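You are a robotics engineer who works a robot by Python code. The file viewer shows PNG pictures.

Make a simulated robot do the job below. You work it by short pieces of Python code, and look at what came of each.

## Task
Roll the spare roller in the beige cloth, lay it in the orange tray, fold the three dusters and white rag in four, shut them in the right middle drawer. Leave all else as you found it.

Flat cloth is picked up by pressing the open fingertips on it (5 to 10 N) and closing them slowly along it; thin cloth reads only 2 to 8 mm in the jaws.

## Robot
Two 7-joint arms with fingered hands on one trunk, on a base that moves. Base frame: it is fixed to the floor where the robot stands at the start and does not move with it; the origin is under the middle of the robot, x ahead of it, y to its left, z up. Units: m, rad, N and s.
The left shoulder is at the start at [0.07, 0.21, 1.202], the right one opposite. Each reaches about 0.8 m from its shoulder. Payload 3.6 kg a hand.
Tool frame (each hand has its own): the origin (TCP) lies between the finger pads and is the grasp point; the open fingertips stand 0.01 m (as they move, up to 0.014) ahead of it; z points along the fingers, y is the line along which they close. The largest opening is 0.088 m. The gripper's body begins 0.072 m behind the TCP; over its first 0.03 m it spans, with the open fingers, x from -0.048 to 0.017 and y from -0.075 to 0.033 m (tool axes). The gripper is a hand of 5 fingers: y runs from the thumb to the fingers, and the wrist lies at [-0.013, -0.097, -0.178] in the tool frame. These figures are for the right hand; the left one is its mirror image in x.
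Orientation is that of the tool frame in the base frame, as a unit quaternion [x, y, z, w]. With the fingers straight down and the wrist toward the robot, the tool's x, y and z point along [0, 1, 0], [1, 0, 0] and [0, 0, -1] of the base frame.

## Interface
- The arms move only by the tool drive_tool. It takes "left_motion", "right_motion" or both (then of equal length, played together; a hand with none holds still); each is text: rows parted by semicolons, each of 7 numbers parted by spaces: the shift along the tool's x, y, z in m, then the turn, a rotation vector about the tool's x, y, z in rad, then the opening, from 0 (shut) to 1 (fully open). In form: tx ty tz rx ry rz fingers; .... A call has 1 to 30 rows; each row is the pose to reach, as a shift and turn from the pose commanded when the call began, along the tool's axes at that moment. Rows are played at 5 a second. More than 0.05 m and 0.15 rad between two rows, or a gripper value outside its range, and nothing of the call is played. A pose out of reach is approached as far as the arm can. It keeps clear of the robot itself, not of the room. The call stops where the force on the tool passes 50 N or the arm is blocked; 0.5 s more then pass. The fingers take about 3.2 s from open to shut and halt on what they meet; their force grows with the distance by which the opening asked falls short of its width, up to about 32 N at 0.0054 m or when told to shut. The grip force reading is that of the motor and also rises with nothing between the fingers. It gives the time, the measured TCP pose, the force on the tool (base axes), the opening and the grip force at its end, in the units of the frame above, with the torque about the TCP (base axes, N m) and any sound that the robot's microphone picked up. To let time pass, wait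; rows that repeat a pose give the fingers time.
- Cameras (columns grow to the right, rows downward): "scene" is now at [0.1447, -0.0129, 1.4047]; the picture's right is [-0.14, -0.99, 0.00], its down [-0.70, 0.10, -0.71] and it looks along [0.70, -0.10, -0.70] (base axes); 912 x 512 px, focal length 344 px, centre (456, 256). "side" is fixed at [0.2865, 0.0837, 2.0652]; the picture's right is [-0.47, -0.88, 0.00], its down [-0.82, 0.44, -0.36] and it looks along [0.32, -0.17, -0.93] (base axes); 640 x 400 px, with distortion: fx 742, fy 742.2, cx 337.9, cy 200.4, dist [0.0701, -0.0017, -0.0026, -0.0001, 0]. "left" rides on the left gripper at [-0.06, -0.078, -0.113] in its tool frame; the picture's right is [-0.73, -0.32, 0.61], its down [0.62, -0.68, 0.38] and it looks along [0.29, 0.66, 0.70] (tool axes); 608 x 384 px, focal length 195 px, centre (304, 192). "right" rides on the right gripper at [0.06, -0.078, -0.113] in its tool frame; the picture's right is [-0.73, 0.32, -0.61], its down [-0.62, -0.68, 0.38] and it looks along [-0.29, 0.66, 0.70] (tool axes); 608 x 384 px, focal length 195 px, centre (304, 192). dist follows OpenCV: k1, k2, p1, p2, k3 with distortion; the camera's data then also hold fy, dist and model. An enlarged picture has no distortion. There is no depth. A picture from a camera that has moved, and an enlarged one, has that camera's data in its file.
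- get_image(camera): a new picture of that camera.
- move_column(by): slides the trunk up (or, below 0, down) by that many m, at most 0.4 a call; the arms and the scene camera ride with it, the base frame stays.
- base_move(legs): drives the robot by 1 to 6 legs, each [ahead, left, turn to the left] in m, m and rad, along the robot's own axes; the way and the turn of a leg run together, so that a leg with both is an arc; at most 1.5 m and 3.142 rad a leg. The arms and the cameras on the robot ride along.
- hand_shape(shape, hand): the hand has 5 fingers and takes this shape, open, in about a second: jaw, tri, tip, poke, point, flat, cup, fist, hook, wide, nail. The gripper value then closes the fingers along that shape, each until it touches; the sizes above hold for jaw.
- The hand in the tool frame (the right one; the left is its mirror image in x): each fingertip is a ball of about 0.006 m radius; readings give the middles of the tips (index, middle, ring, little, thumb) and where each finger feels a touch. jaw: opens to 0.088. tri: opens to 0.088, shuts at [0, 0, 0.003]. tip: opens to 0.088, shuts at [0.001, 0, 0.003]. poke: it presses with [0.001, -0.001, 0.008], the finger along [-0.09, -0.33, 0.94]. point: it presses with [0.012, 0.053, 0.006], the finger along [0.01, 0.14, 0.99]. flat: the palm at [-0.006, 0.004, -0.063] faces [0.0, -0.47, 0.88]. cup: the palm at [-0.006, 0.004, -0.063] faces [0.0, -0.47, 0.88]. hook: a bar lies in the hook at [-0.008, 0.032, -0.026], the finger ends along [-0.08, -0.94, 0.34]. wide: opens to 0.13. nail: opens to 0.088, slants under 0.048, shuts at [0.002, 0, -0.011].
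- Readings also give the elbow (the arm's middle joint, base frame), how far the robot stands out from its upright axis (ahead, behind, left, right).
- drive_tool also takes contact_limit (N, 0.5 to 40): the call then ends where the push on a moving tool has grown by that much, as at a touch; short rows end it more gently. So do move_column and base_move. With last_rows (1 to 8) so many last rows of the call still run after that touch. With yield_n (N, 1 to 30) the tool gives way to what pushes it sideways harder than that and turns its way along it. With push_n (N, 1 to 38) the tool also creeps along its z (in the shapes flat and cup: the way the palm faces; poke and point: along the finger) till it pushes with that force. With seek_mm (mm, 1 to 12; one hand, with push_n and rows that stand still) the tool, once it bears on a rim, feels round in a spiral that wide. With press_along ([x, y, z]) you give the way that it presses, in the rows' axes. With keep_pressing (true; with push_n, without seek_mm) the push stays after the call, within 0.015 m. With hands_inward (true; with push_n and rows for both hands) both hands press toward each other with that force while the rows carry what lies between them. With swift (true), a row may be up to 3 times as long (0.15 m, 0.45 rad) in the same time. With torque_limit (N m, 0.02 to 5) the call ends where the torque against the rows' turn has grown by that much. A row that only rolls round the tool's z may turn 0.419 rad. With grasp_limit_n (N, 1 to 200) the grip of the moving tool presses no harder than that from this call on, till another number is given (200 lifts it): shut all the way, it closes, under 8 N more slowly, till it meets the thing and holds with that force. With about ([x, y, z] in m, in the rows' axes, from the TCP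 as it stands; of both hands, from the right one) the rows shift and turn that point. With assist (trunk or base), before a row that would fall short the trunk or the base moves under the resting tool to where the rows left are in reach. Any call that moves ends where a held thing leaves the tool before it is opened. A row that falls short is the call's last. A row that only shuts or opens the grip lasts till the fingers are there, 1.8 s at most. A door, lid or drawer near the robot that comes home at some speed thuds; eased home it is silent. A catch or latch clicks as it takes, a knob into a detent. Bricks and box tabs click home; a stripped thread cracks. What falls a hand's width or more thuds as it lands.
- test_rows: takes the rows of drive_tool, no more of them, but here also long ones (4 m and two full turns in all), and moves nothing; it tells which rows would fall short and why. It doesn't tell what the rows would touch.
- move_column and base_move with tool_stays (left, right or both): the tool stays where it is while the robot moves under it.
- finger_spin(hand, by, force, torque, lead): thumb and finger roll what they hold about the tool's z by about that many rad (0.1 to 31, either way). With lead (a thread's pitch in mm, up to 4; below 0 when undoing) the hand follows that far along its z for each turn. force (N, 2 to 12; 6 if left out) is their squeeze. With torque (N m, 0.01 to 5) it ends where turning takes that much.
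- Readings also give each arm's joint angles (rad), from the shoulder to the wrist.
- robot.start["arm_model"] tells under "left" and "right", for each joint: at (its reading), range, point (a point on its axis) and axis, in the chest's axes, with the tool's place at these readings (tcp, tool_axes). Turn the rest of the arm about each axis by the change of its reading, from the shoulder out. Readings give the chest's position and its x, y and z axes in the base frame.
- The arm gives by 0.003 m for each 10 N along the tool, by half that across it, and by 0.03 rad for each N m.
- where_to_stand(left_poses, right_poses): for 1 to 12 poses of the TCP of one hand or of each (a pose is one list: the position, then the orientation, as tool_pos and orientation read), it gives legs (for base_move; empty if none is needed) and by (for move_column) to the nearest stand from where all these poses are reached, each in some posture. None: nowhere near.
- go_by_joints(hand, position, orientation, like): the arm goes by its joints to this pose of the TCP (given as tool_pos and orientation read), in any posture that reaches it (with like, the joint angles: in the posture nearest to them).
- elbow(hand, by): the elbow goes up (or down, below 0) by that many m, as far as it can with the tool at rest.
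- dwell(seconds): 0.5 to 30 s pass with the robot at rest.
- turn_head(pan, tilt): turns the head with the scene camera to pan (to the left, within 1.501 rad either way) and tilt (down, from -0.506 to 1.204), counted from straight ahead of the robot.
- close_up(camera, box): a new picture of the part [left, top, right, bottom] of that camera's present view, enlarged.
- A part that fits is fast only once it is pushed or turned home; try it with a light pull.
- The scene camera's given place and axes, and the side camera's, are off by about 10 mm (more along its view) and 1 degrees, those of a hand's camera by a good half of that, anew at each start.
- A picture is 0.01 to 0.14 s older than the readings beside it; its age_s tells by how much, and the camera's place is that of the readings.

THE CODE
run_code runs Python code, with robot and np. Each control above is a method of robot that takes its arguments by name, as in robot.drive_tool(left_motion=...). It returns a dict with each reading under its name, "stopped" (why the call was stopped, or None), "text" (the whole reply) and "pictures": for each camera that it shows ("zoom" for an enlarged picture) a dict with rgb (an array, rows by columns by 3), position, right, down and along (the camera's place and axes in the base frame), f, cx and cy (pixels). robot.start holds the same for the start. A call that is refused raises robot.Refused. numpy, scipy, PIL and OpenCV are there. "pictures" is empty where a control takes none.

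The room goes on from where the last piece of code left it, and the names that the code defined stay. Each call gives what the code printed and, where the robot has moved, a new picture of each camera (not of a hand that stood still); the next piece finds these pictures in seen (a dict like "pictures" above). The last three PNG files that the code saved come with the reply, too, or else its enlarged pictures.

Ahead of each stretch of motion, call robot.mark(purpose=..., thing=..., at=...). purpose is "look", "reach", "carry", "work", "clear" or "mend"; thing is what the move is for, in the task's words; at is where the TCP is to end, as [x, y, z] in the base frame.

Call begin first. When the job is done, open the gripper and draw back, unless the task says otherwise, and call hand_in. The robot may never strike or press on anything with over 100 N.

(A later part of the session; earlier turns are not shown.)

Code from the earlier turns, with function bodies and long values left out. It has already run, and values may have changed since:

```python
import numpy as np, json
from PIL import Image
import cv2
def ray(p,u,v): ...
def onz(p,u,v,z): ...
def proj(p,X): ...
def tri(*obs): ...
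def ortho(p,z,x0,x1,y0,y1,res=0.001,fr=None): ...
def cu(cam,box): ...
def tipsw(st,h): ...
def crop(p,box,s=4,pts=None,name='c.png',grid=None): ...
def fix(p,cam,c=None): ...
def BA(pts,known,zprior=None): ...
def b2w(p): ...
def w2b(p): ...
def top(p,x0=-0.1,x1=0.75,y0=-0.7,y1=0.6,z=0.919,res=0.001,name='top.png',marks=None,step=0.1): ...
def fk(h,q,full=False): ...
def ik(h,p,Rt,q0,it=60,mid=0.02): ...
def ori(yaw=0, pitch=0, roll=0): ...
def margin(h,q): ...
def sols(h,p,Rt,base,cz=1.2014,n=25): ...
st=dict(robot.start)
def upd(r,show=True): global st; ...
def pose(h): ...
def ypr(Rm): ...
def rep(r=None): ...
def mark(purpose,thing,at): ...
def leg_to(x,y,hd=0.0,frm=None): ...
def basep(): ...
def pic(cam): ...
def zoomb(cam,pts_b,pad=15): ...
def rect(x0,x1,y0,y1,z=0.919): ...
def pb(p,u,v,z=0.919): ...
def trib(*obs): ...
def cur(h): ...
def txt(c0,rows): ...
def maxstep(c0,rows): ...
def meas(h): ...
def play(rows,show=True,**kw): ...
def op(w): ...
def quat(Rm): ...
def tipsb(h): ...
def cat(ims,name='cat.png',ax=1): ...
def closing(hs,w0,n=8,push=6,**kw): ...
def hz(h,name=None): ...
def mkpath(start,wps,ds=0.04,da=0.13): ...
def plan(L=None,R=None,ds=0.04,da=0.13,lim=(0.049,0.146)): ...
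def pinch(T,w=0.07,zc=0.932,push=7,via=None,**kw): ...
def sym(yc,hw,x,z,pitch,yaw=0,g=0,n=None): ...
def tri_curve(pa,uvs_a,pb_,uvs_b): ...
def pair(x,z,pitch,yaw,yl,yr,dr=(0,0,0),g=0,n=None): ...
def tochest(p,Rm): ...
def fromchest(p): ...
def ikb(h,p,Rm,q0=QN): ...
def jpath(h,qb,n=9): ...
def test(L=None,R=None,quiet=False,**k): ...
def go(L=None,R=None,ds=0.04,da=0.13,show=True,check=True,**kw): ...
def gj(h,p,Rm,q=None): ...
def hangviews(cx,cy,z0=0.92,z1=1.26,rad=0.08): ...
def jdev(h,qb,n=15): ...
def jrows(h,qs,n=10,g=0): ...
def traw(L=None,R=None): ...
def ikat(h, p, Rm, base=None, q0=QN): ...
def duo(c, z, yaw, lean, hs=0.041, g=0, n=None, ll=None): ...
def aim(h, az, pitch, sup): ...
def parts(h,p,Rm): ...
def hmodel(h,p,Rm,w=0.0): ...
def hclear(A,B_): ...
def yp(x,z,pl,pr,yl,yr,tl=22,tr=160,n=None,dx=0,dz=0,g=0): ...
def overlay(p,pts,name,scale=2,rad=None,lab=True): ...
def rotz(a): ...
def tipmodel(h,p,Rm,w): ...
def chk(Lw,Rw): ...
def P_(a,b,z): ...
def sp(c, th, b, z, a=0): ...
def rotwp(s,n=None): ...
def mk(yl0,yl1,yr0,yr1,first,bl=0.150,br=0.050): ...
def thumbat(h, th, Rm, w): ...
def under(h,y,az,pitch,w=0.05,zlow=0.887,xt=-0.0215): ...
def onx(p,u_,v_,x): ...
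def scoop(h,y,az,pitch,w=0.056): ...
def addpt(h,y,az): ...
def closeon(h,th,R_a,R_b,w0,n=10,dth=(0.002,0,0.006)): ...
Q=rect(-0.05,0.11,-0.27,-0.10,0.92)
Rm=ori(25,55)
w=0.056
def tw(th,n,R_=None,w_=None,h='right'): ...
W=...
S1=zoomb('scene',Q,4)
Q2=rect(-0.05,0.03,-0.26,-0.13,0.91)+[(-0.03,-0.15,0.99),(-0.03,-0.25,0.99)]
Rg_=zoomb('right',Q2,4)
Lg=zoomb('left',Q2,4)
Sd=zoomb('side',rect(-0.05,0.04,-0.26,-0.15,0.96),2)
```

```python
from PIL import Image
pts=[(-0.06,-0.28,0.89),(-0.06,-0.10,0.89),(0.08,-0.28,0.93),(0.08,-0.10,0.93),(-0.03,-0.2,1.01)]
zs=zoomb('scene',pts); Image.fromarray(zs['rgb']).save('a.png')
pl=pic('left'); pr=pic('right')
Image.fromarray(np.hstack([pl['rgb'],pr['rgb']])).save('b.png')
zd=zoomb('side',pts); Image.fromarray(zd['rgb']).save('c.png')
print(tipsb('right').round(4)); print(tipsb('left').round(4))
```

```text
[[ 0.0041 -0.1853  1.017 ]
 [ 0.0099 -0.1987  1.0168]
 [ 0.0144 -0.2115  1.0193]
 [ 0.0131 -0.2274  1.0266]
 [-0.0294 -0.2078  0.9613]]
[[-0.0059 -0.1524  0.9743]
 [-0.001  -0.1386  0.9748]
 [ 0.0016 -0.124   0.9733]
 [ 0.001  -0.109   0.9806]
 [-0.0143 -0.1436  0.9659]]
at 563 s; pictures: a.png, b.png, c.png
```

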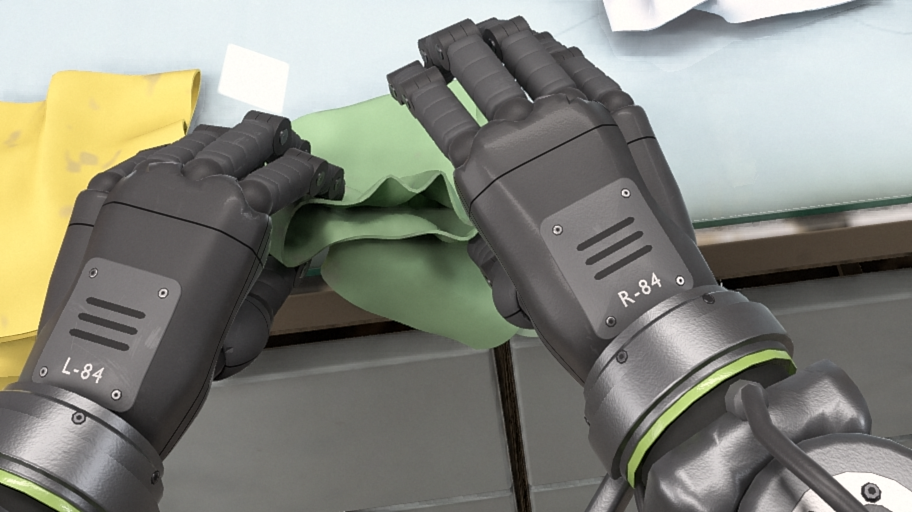

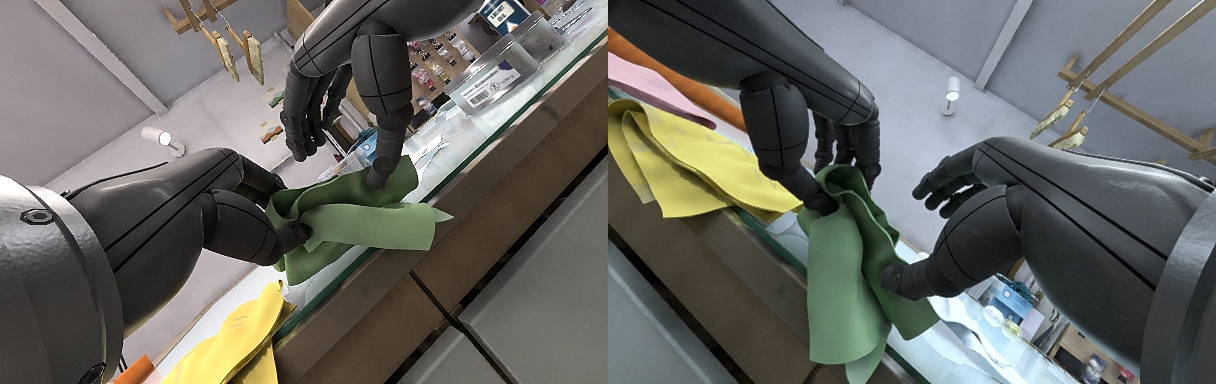

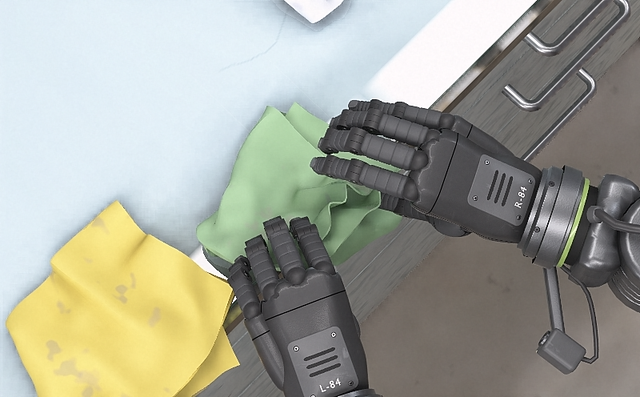

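```python
zl=fix(cu('left',[250,120,470,300]),'left'); Image.fromarray(zl['rgb']).save('a.png')
zr=fix(cu('right',[160,140,360,384]),'right'); Image.fromarray(zr['rgb']).save('b.png')
print(zl['rgb'].shape,zr['rgb'].shape)
```

```text
(384, 608, 3) (384, 608, 3)
at 563 s; pictures: a.png, b.png
```

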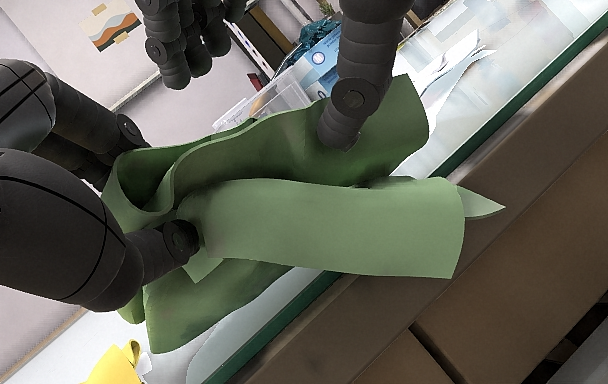

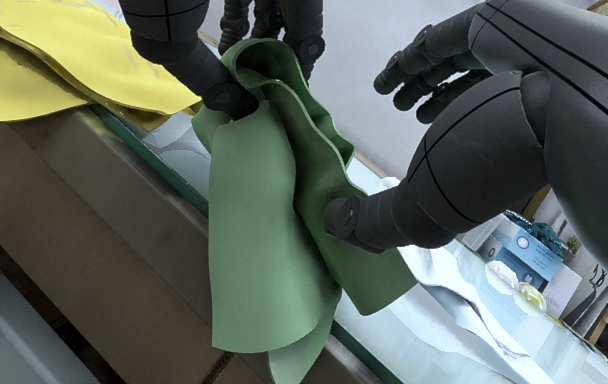

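```python
th=tipsb('right')[4]
Rw=closeon('right',th,pose('right')[1],ori(25,42),0.0546,n=9,dth=(0.004,0.003,0.003))
for w in Rw: print(w[0].round(4),round(w[2],3), round(hclear(hmodel('left',*pose('left')),hmodel('right',w[0],w[1])),3))
print(test(None,[w+(1,) for w in Rw]))
```

```text
[-0.0137 -0.2004  0.9875] 0.517 0.026
[-0.0144 -0.2006  0.985 ] 0.448 0.027
[-0.0152 -0.2008  0.9826] 0.38 0.027
[-0.0161 -0.2011  0.9803] 0.311 0.027
[-0.0171 -0.2014  0.9781] 0.242 0.028
[-0.0182 -0.2018  0.976 ] 0.173 0.028
[-0.0195 -0.2023  0.9739] 0.104 0.029
[-0.0208 -0.2028  0.972 ] 0.035 0.03
[-0.0222 -0.2033  0.9701] 0.0 0.03
9 rows: every row is in reach
True
at 563 s; pictures: scene, side
```

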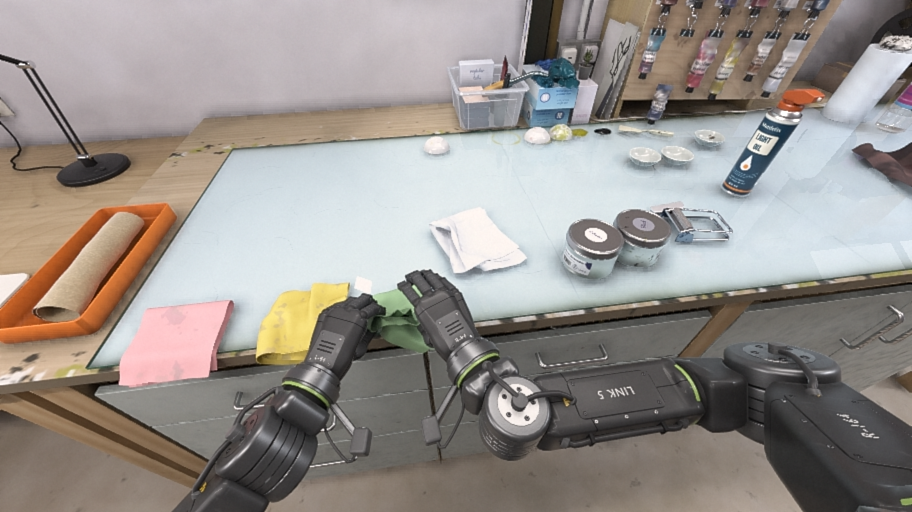

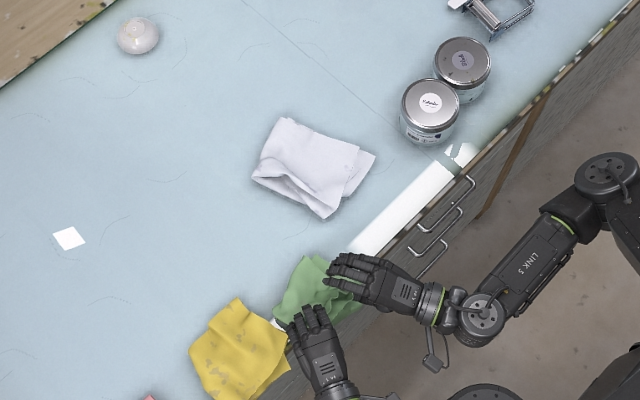

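```python
mark('reach','green duster, upper half',Rw[6][0])
r=go(None,[w+(1,) for w in Rw[:7]],check=False)
zs=zoomb('scene',pts); Image.fromarray(zs['rgb']).save('a.png')
zl=fix(cu('left',[250,120,470,300]),'left'); zr=fix(cu('right',[160,140,360,384]),'right')
Image.fromarray(np.hstack([zl['rgb'],zr['rgb']])).save('b.png')
zd=zoomb('side',pts); Image.fromarray(zd['rgb']).save('c.png')
print(tipsb('right').round(4))
```

```text
t=565.1 stop=None base=[-0.472 -0.221  0.   ] cz=1.195
  L p=[-0.012  -0.1434  0.9688] ypr=[-25.1  50.4  -0. ] w=0.0095 g=14.5 F=[-1.2 -0.2 -0.2] q=[-0.01, 0.64, -0.57, 2.34, -0.36, -0.56, 0.84]
  R p=[-0.0194 -0.2025  0.9736] ypr=[25.1 45.   0.1] w=0.0118 g=13.8 F=[-0.9  0.8  2.6] q=[0.88, 0.63, -1.53, 2.29, -0.49, -1.2, 1.43]
  | right joints allow a turn about the tool's z of: [1.047, -3.316]
[[-0.015  -0.1949  0.9776]
 [-0.0088 -0.207   0.9782]
 [-0.0054 -0.2219  0.9784]
 [-0.004  -0.2351  0.9868]
 [-0.0239 -0.2035  0.9675]]
at 566 s; pictures: scene, right, side, a.png, b.png, c.png
```

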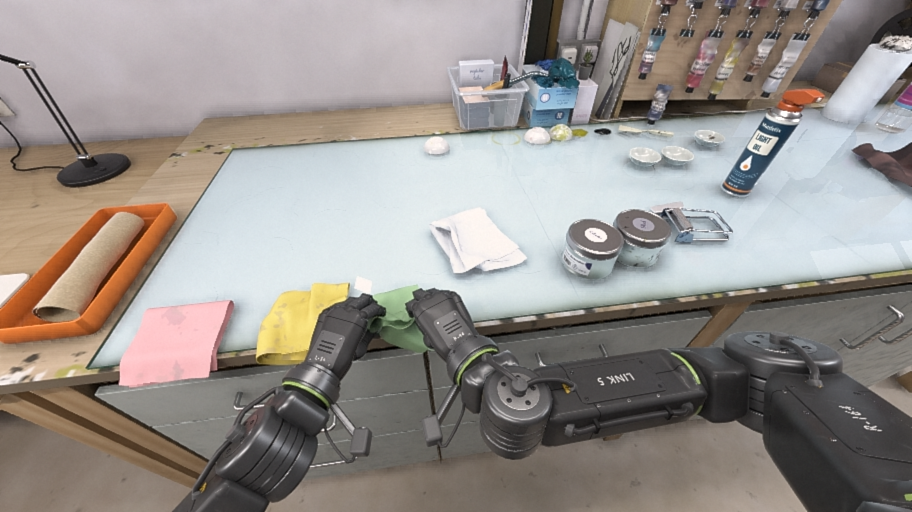

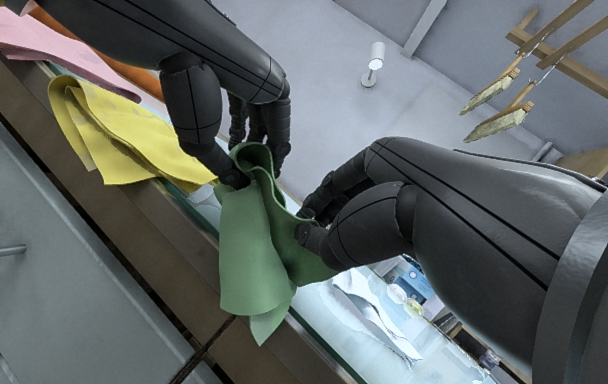

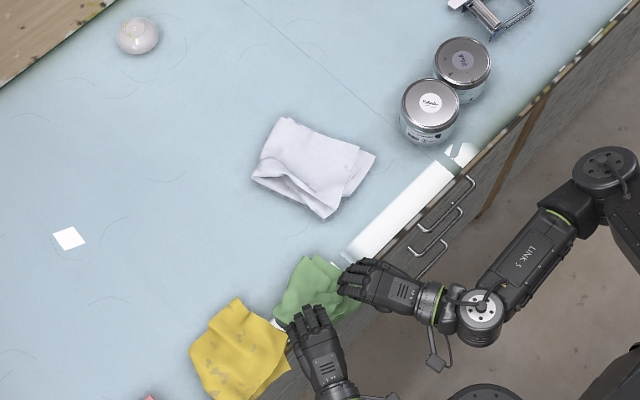

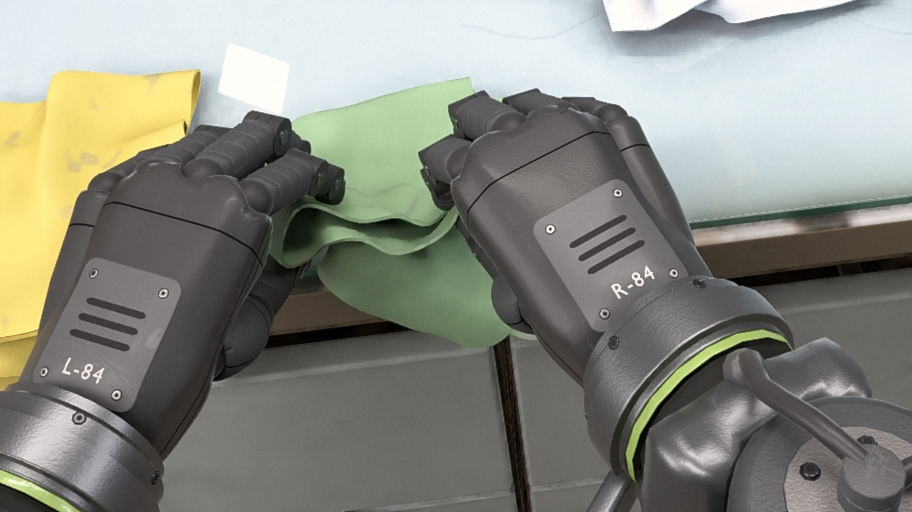

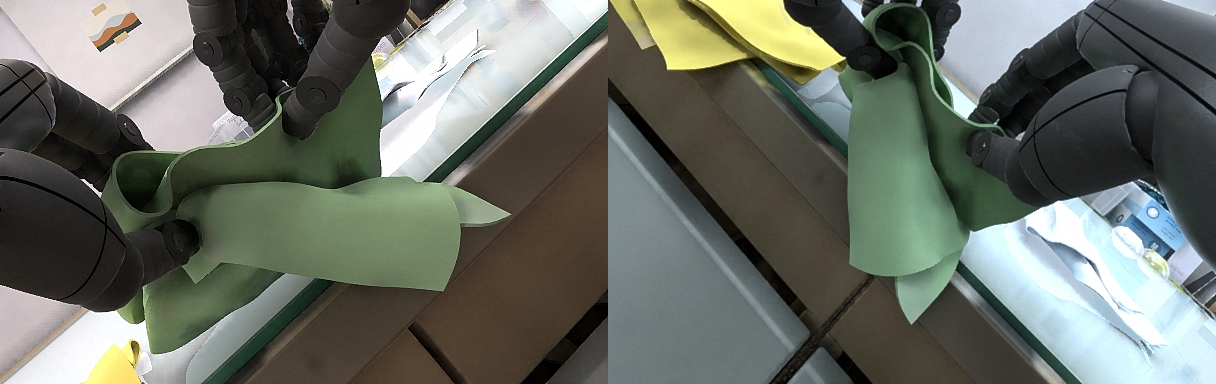

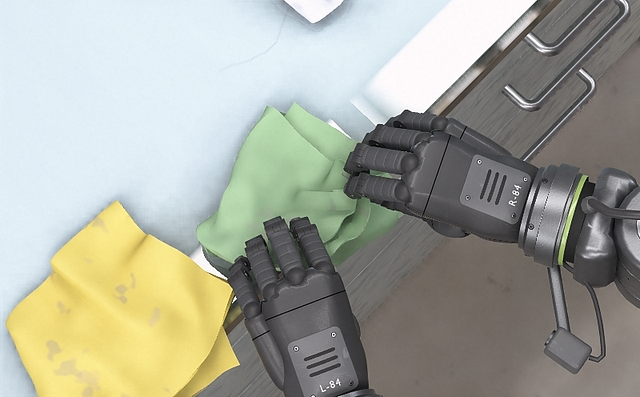

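```python
pR,RR=pose('right'); pL,RL=pose('left')
mark('work','green duster, upper half',pR)
r=go(None,[(pR+np.array([0.0005,0,0]),RR,0,2)],check=False,show=False)
rep()
thL=tipsb('left')[4]
RL2=ori(-25,55)
Lw=[(thumbat('left',thL+np.array([-0.002,0,-0.003]),RL,0.025),RL,op(0.025),3),
    (thumbat('left',thL+np.array([-0.018,0.003,-0.008]),RL2,0.04),RL2,op(0.04),3),
    (thumbat('left',thL+np.array([-0.045,0.003,-0.006]),RL2,0.05),RL2,op(0.05),3)]
print([w[0].round(3) for w in Lw], test(Lw,None))
print([round(hclear(hmodel('left',w[0],w[1]),hmodel('right',pR,RR)),3) for w in Lw])
```

```text
t=566.6 stop=None base=[-0.472 -0.221  0.   ] cz=1.195
  L p=[-0.012  -0.1434  0.9688] ypr=[-25.1  50.4  -0. ] w=0.0095 g=14.3 F=[-1.1  0.2 -0.2] q=[-0.01, 0.64, -0.57, 2.34, -0.36, -0.56, 0.84]
  R p=[-0.0185 -0.2031  0.9741] ypr=[25.1 45.1 -0. ] w=0.0031 g=13.7 F=[-1.4  1.1  2.5] q=[0.88, 0.63, -1.53, 2.29, -0.49, -1.19, 1.43]
9 rows: every row is in reach
[array([-0.007, -0.148,  0.979]), array([-0.02 , -0.146,  0.981]), array([-0.044, -0.148,  0.987])] True
[np.float64(0.023), np.float64(0.026), np.float64(0.029)]
at 567 s; pictures: scene, right, side
```

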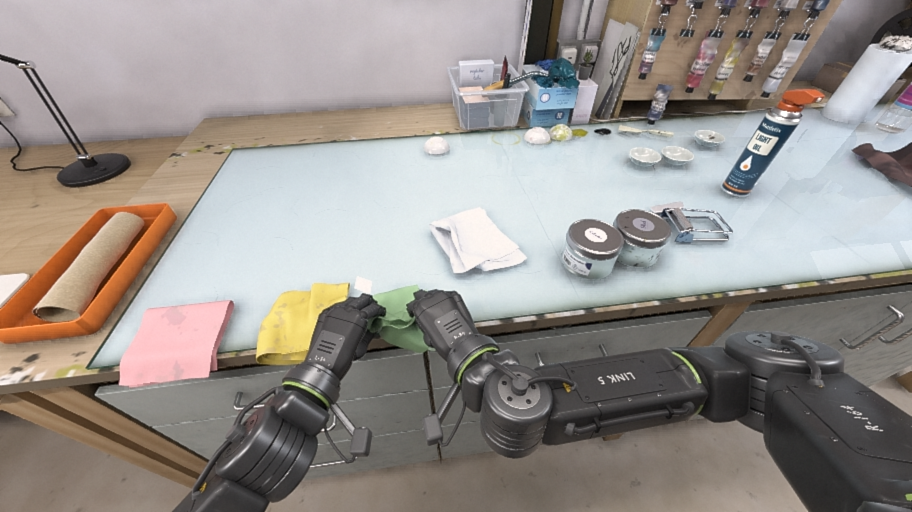

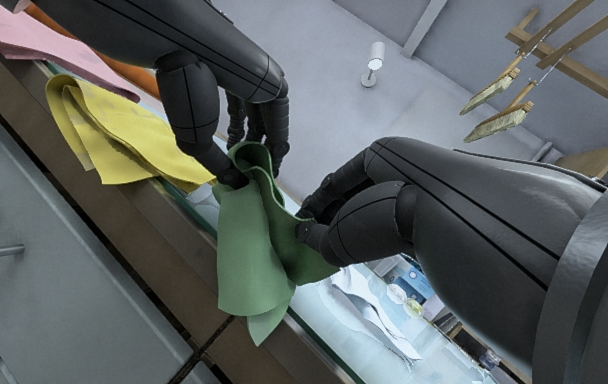

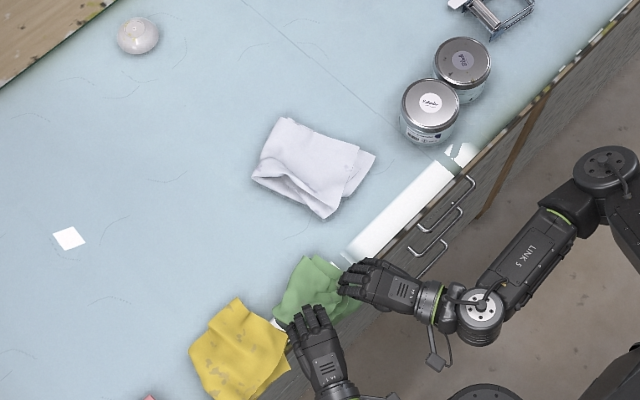

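```python
Rw=[(pR,RR,0,3),(pR+np.array([0.004,0,0.008]),RR,0,3),(np.array([-0.008,-0.203,0.998]),ori(25,45),0,3)]
print(chk(Lw,Rw))
mark('clear','green duster',Lw[-1][0])
r=go(Lw,Rw)
def look3(pts=pts,lb=[200,60,520,320],rb=[140,100,400,384]):
    zs=zoomb('scene',pts); Image.fromarray(zs['rgb']).save('a.png')
    zl=fix(cu('left',lb),'left'); zr=fix(cu('right',rb),'right')
    Image.fromarray(np.hstack([zl['rgb'],zr['rgb']])).save('b.png')
    zd=zoomb('side',pts); Image.fromarray(zd['rgb']).save('c.png')
    return zs,zl,zr,zd
zs,zl,zr,zd=look3()
```

```text
(9, np.float64(0.056), np.float64(0.067), np.float64(0.023), 2)
t=569.1 stop=None base=[-0.473 -0.221  0.   ] cz=1.195
  L p=[-0.0439 -0.148   0.9872] ypr=[-25.   54.8   0.4] w=0.0482 g=0.0 F=[-1.3  0.5 -0.4] q=[-0.15, 0.59, -0.53, 2.44, -0.48, -0.52, 0.84]
  R p=[-0.0085 -0.2026  0.9975] ypr=[25.1 45.   0.1] w=0.0020 g=14.0 F=[-1.2  1.   2. ] q=[0.94, 0.63, -1.5, 2.31, -0.39, -1.21, 1.4]
  | left joints allow a turn about the tool's z of: [1.92, -0.873] | right joints allow a turn about the tool's z of: [0.873, -3.316]
at 570 s; pictures: scene, right, left, side, a.png, b.png, c.png
```

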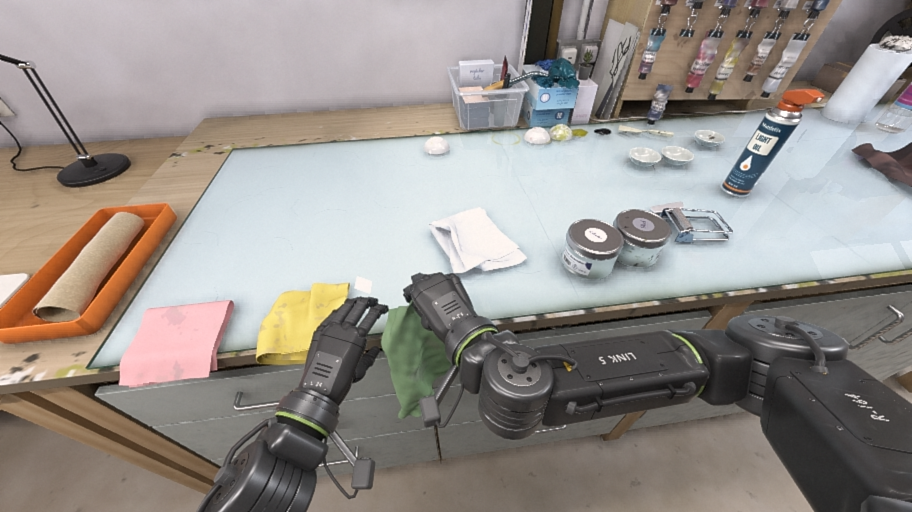

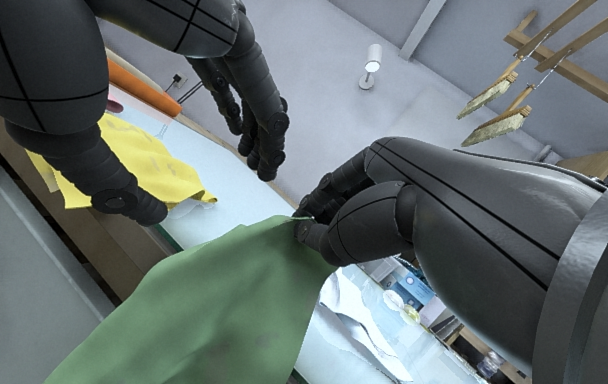

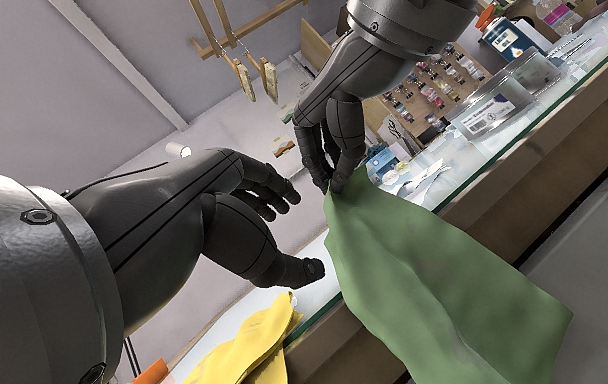

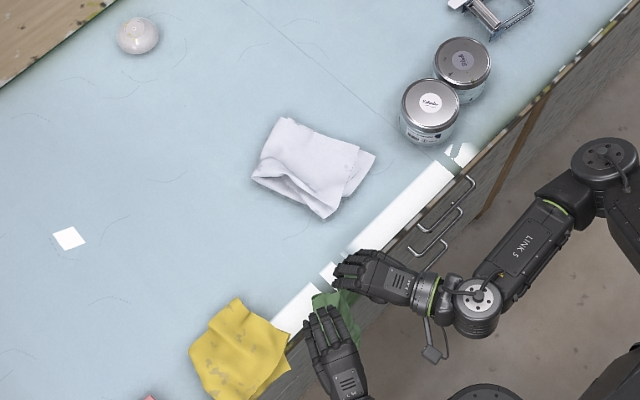

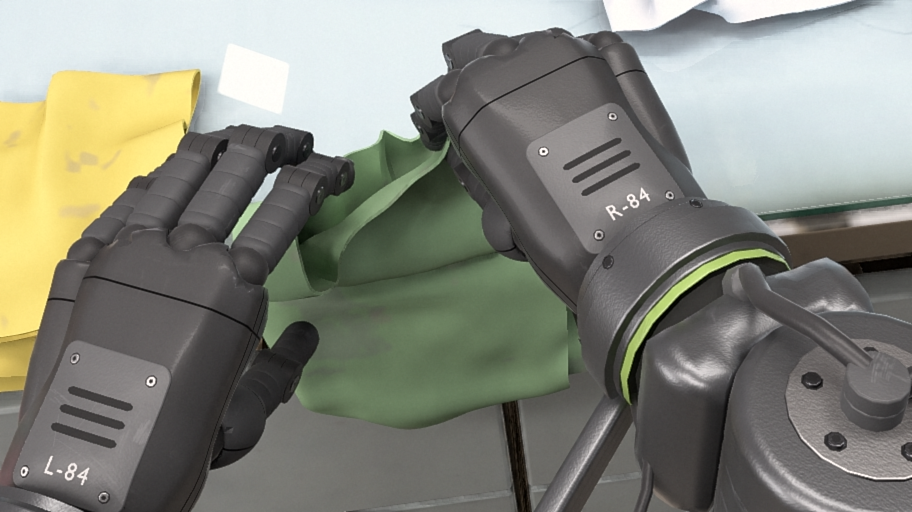

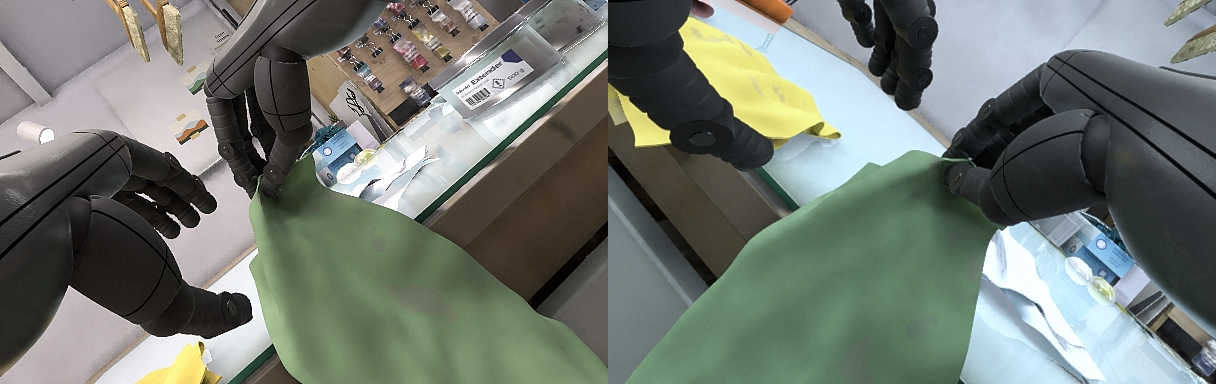

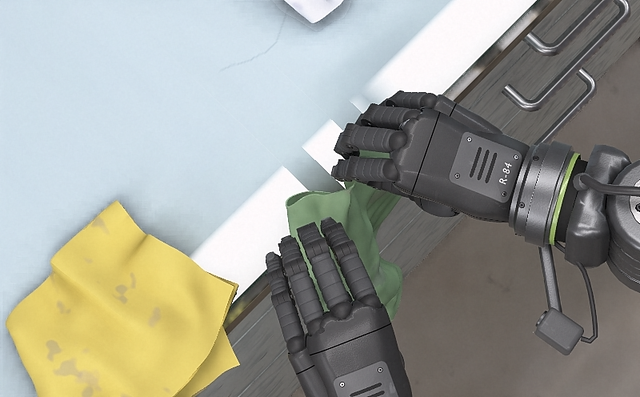

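```python
pts2=[(-0.10,-0.28,0.72),(-0.10,-0.10,0.72),(0.03,-0.28,0.93),(0.03,-0.10,0.93),(-0.03,-0.2,1.01)]
zs,zl,zr,zd=look3(pts2,lb=[280,130,608,384],rb=[0,150,380,384])
r=robot.dwell(seconds=0.5); upd(r,False); rep()
```

```text
t=572.8 stop=None base=[-0.473 -0.221  0.   ] cz=1.195
  L p=[-0.0438 -0.148   0.9871] ypr=[-25.   54.8   0.4] w=0.0482 g=0.1 F=[-1.5  0.5 -0.1] q=[-0.15, 0.59, -0.53, 2.44, -0.48, -0.52, 0.84]
  R p=[-0.0084 -0.2026  0.9977] ypr=[25.1 45.1 -0. ] w=0.0020 g=13.2 F=[-1.3  0.8  1.9] q=[0.94, 0.63, -1.5, 2.31, -0.39, -1.21, 1.4]
at 573 s; pictures: scene, side, a.png, b.png, c.png
```

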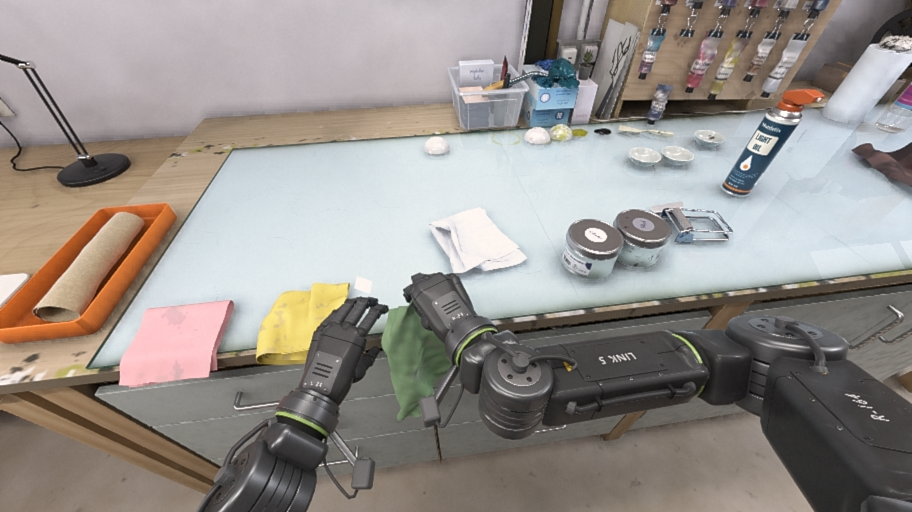

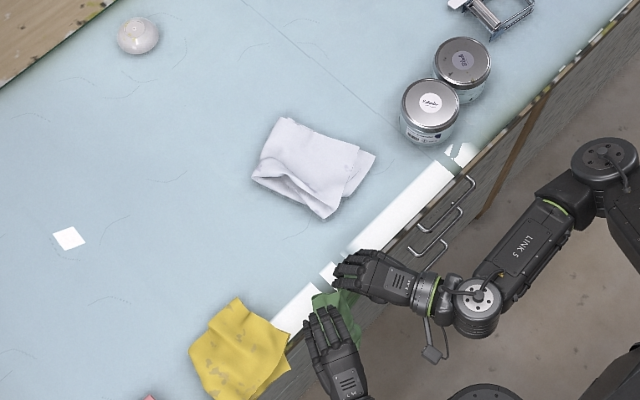

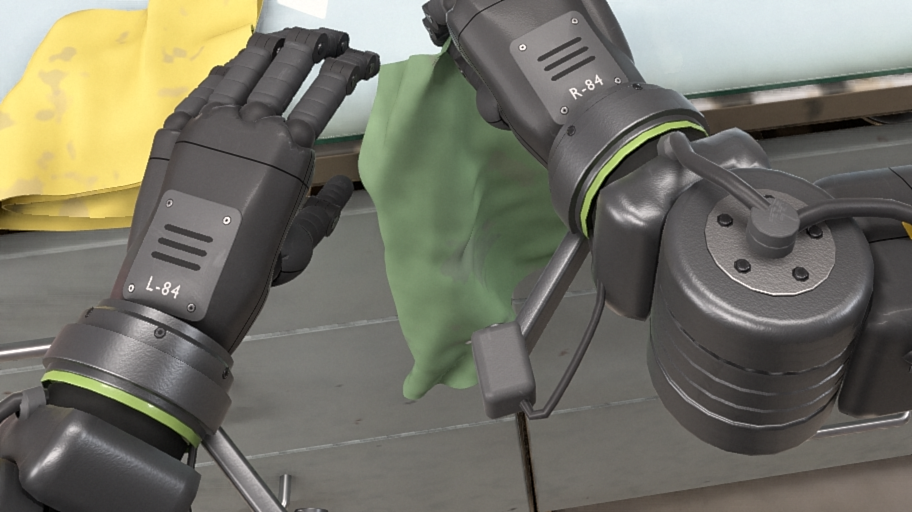

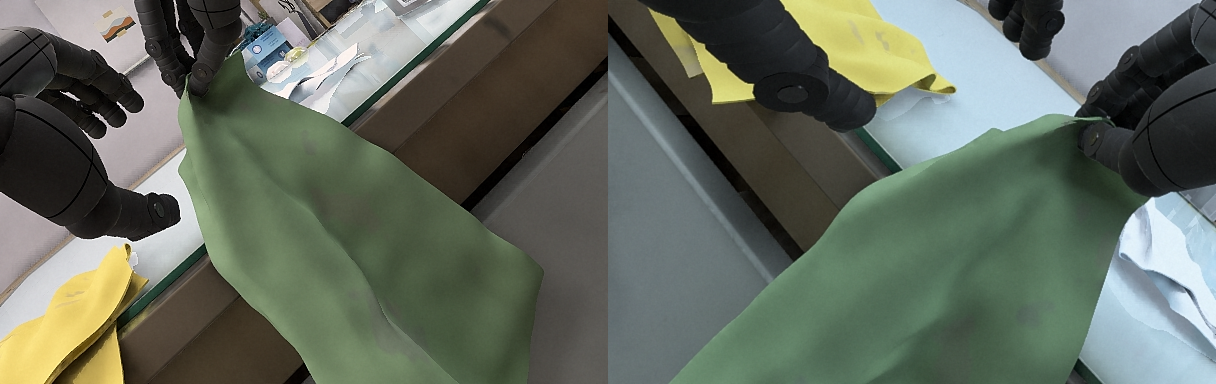

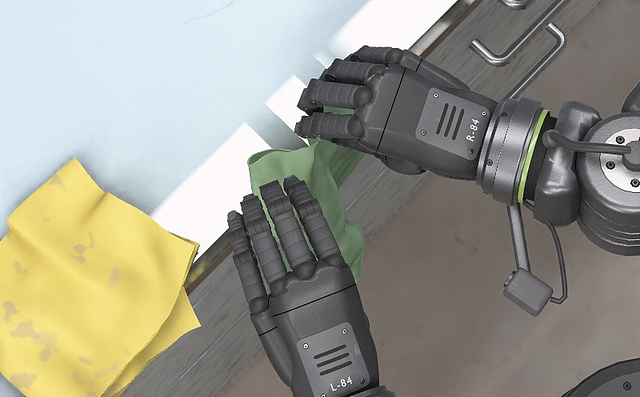

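```python
z1=fix(cu('left',[305,150,385,215]),'left'); z2=fix(cu('right',[255,190,335,250]),'right')
Image.fromarray(np.hstack([z1['rgb'],z2['rgb']])).save('a.png')
z3=fix(cu('scene',[365,285,465,425]),'scene'); Image.fromarray(z3['rgb']).save('b.png')
z4=fix(cu('side',[290,265,390,355]),'side'); Image.fromarray(z4['rgb']).save('c.png')
print(z3['rgb'].shape,z4['rgb'].shape)
```

```text
(512, 912, 3) (397, 640, 3)
at 573 s; pictures: a.png, b.png, c.png
```

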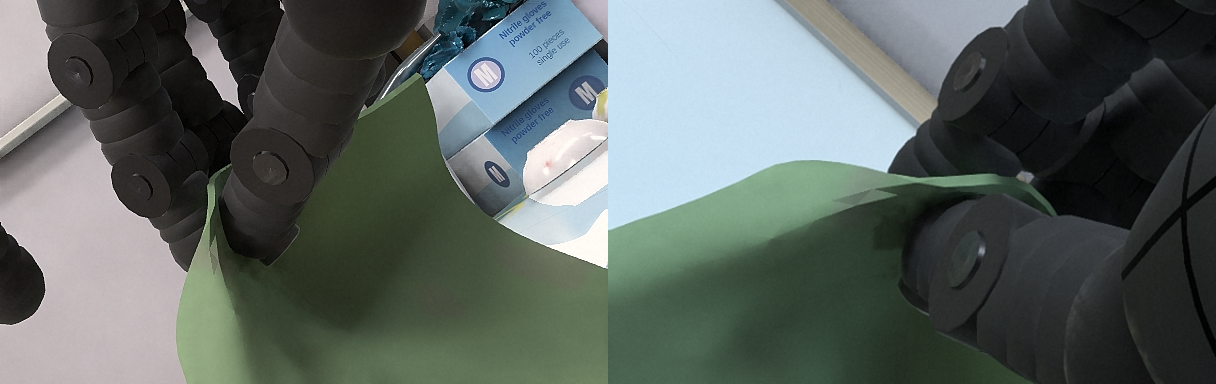

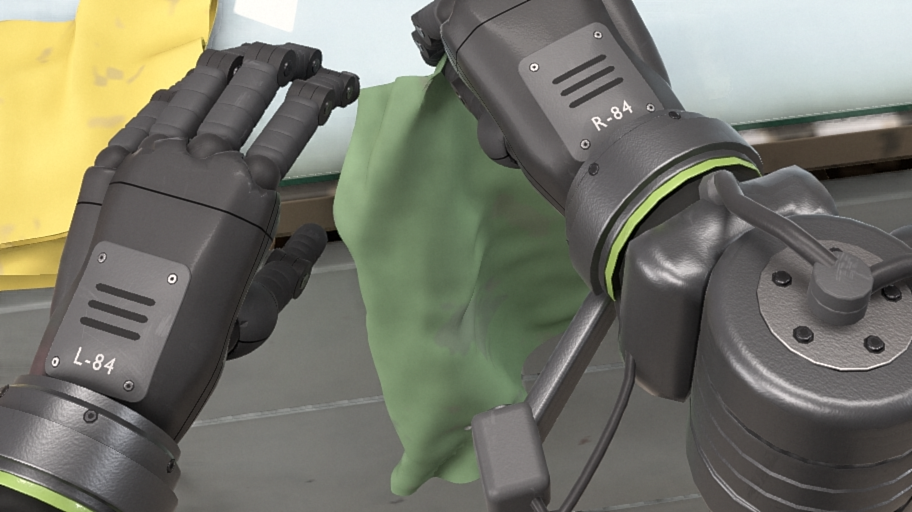

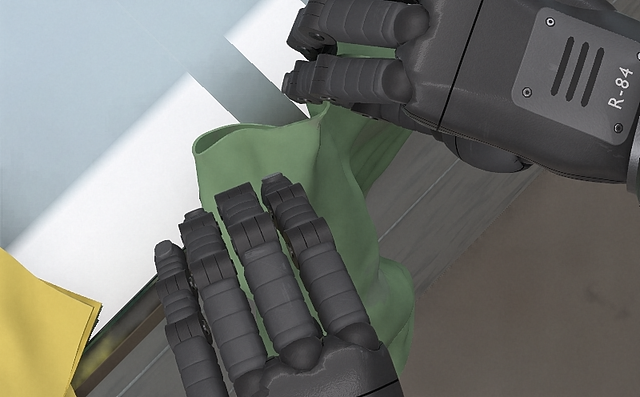

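```python
pl=pic('left'); pr=pic('right'); ps=pic('scene'); pd_=pic('side')
for x in (-0.01,-0.03,-0.05):
    print(x,'Lcorner',onx(pl,572,313,x).round(3),'bottom',onx(z3,400,493,x).round(3),onx(z3,475,480,x).round(3),'notch',onx(z3,522,378,x).round(3))
print('loop',trib((z4,194,147),(z3,361,90)))
print('c2',onx(z1,418,72,-0.0).round(3),onx(z1,418,72,-0.015).round(3))
Image.fromarray(cv2.resize(np.hstack([pl['rgb'],pr['rgb']]),None,fx=1.3,fy=1.3)).save('a.png')
```

```text
-0.01 Lcorner [-0.01  -0.292  0.782] bottom [-0.01  -0.129  0.574] [-0.01  -0.176  0.577] notch [-0.01  -0.213  0.711]
-0.03 Lcorner [-0.03  -0.277  0.805] bottom [-0.03  -0.135  0.627] [-0.03  -0.179  0.63 ] notch [-0.03  -0.213  0.756]
-0.05 Lcorner [-0.05  -0.261  0.827] bottom [-0.05  -0.141  0.68 ] [-0.05  -0.182  0.683] notch [-0.05  -0.214  0.8  ]
loop (array([ 0.0151, -0.1601,  0.9546]), [0.001, 0.001])
c2 [ 0.    -0.244  1.   ] [-0.015 -0.237  0.999]
at 573 s; pictures: a.png
```

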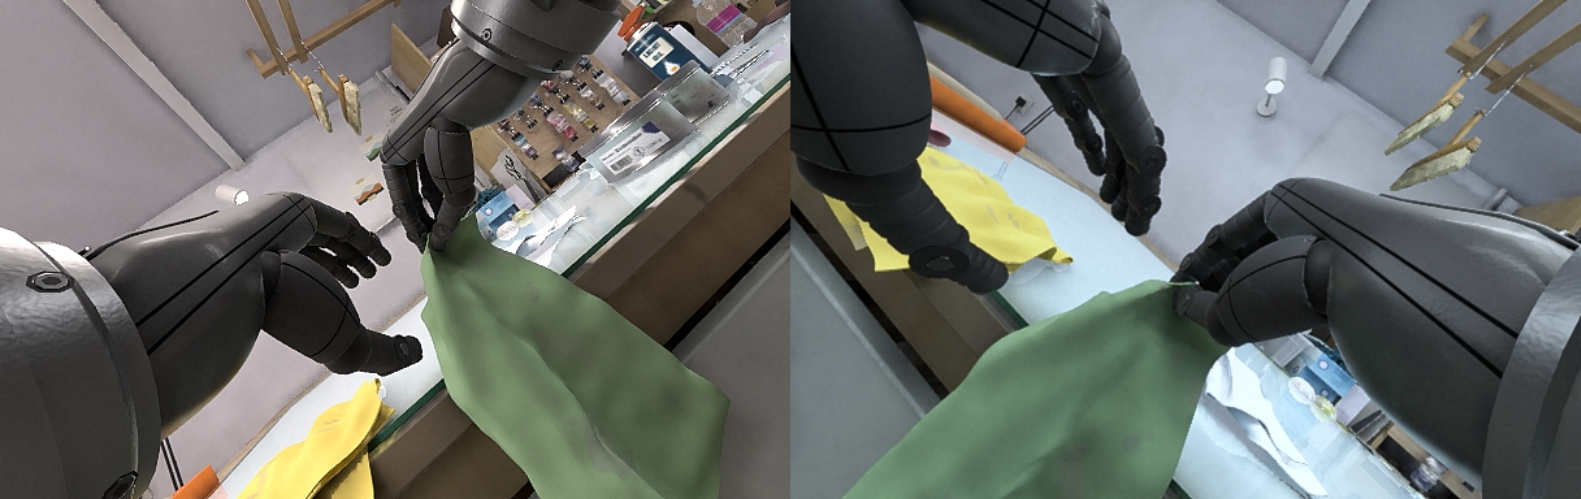

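```python
def frame(z,y):
    z=np.array(z,float); z/=np.linalg.norm(z); y=np.array(y,float); y=y-z*(y@z); y/=np.linalg.norm(y); return np.column_stack([np.cross(y,z),y,z])
RLp=frame((0.35,-0.85,-0.35),(1,0.3,0))
Lw=[(np.array([-0.06,-0.10,1.02]),ori(-25,45,-20),op(0.05),3),(np.array([-0.05,-0.06,1.04]),RLp,op(0.06),8)]
Rw=[(np.array([-0.012,-0.205,1.05]),ori(27,42),0,3),(np.array([-0.05,-0.21,1.22]),ori(55,35),0,8)]
print(test(Lw,Rw)); print(chk(Lw,Rw))
```

```text
15 rows: left hand would fall short: row 15 (row 15: joint 4 at its end (1 is at the shoulder); short by 0.003 m and 0.07 rad; the last pose is in reach with the trunk moved by 0.05 m; with assist the robot looks for a place from which the rows are in reach)
False
(15, np.float64(0.078), np.float64(0.234), np.float64(0.052), 0)
at 573 s; pictures: scene, side
```

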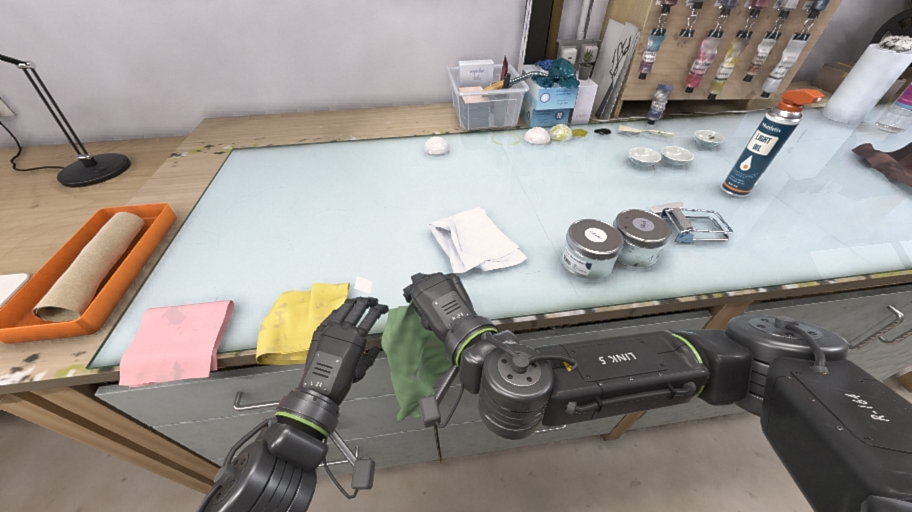

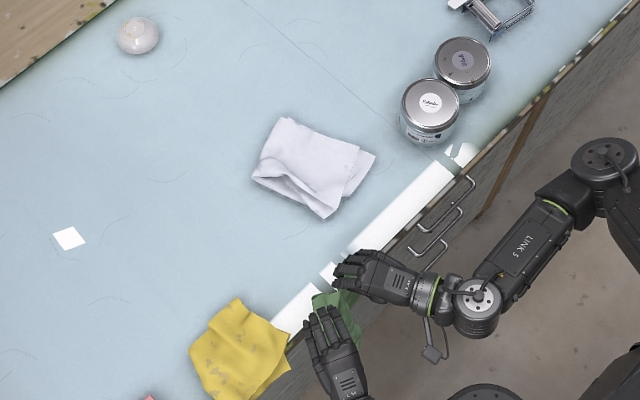

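```python
Lw=[(np.array([-0.04,-0.11,1.015]),ori(-25,45,-20),op(0.05),3),(np.array([0.01,-0.07,1.05]),RLp,op(0.06),10)]
Rw=[(np.array([-0.01,-0.205,1.04]),ori(27,42),0,3),(np.array([-0.005,-0.21,1.24]),ori(55,35),0,10)]
print(test(Lw,Rw)); print(chk(Lw,Rw))
mark('mend','green duster',(-0.065,-0.21,1.24))
r=go(Lw,Rw)
print(st['right_width'])
if st['right_width']>0.0012:
    upd(robot.base_move(legs=[leg_to(-0.535,-0.221)]),False); rep()
```

```text
15 rows: every row is in reach
True
(15, np.float64(0.074), np.float64(0.236), np.float64(0.047), 0)
t=576.4 stop=None base=[-0.472 -0.221  0.   ] cz=1.196
  L p=[ 0.0097 -0.0692  1.0495] ypr=[ 21.8   1.7 -69.4] w=0.0588 g=0.0 F=[-2.8  1.1 -0.3] q=[0.07, 0.92, -0.21, 2.36, 0.59, -0.69, 1.72]
  R p=[-0.0039 -0.2099  1.2409] ypr=[54.9 34.7  0. ] w=0.0017 g=14.4 F=[-1.2  1.2  0.8] q=[1.67, 0.79, -1.19, 2.13, 1.25, -0.79, 0.62]
  | left joints allow a turn about the tool's z of: [6.109, -2.793] | right joints allow a turn about the tool's z of: [2.967, -1.92]
0.0017
t=578.2 stop=None base=[-0.533 -0.221  0.   ] cz=1.196
  L p=[-0.0514 -0.0698  1.0492] ypr=[ 21.8   1.7 -69.4] w=0.0591 g=0.0 F=[-3.5  1.2  0.5] q=[0.08, 0.91, -0.21, 2.36, 0.59, -0.69, 1.72]
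  R p=[-0.0643 -0.2097  1.2393] ypr=[54.8 34.7  0.2] w=0.0017 g=13.4 F=[-0.8  1.3  1.6] q=[1.66, 0.79, -1.2, 2.13, 1.25, -0.78, 0.62]
at 578 s; pictures: scene, right, left, side
```

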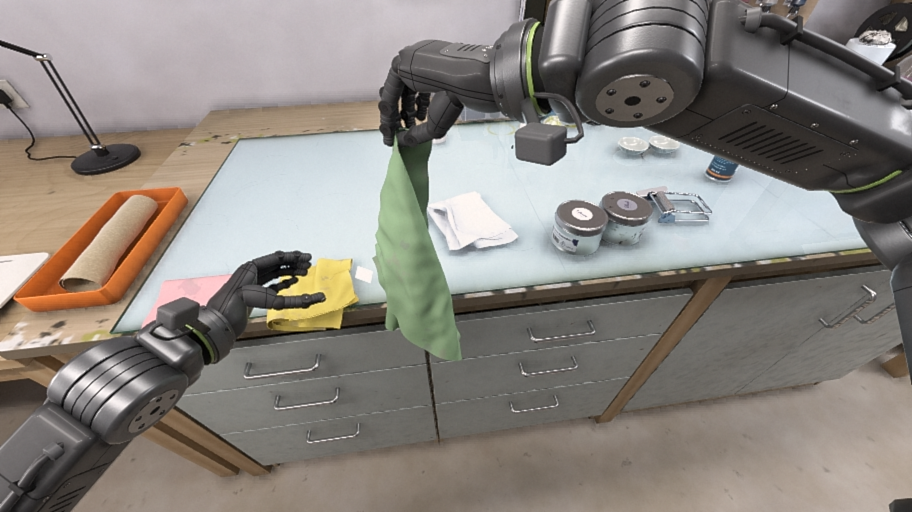

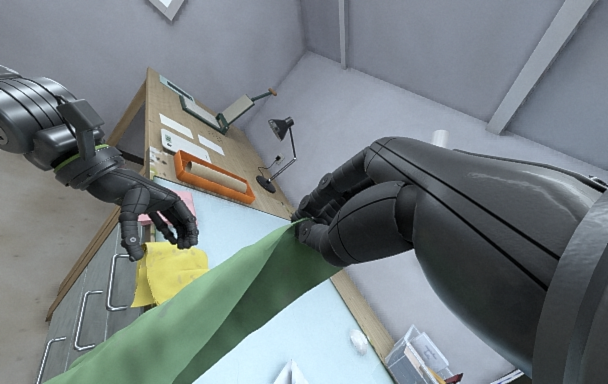

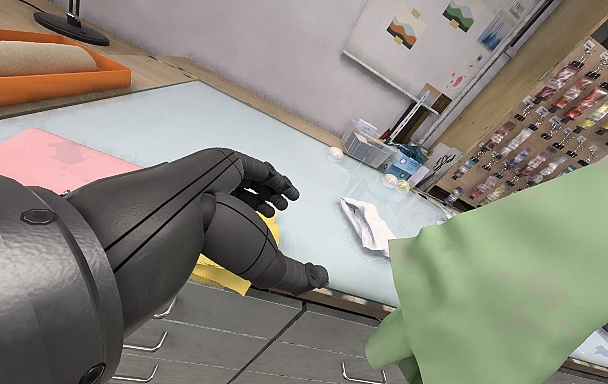

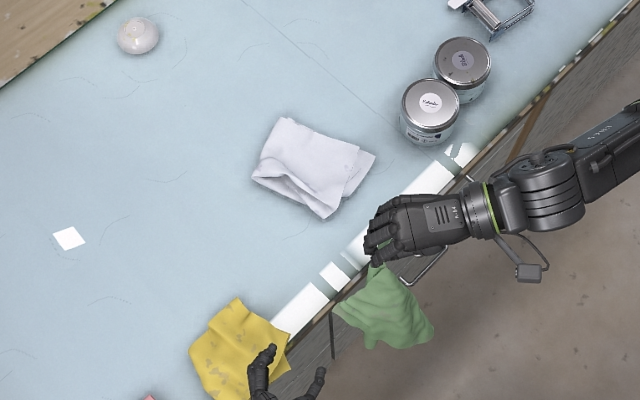

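```python
zs=fix(cu('scene',[330,120,500,370]),'scene'); Image.fromarray(zs['rgb']).save('a.png')
zl=fix(cu('left',[330,140,608,384]),'left'); Image.fromarray(zl['rgb']).save('b.png')
zd=fix(cu('side',[310,240,450,360]),'side'); Image.fromarray(zd['rgb']).save('c.png')
rep()
```

```text
t=578.2 stop=None base=[-0.533 -0.221  0.   ] cz=1.196
  L p=[-0.0514 -0.0698  1.0492] ypr=[ 21.8   1.7 -69.4] w=0.0591 g=0.0 F=[-3.5  1.2  0.5] q=[0.08, 0.91, -0.21, 2.36, 0.59, -0.69, 1.72]
  R p=[-0.0643 -0.2097  1.2393] ypr=[54.8 34.7  0.2] w=0.0017 g=13.4 F=[-0.8  1.3  1.6] q=[1.66, 0.79, -1.2, 2.13, 1.25, -0.78, 0.62]
at 582 s; pictures: a.png, b.png, c.png
```

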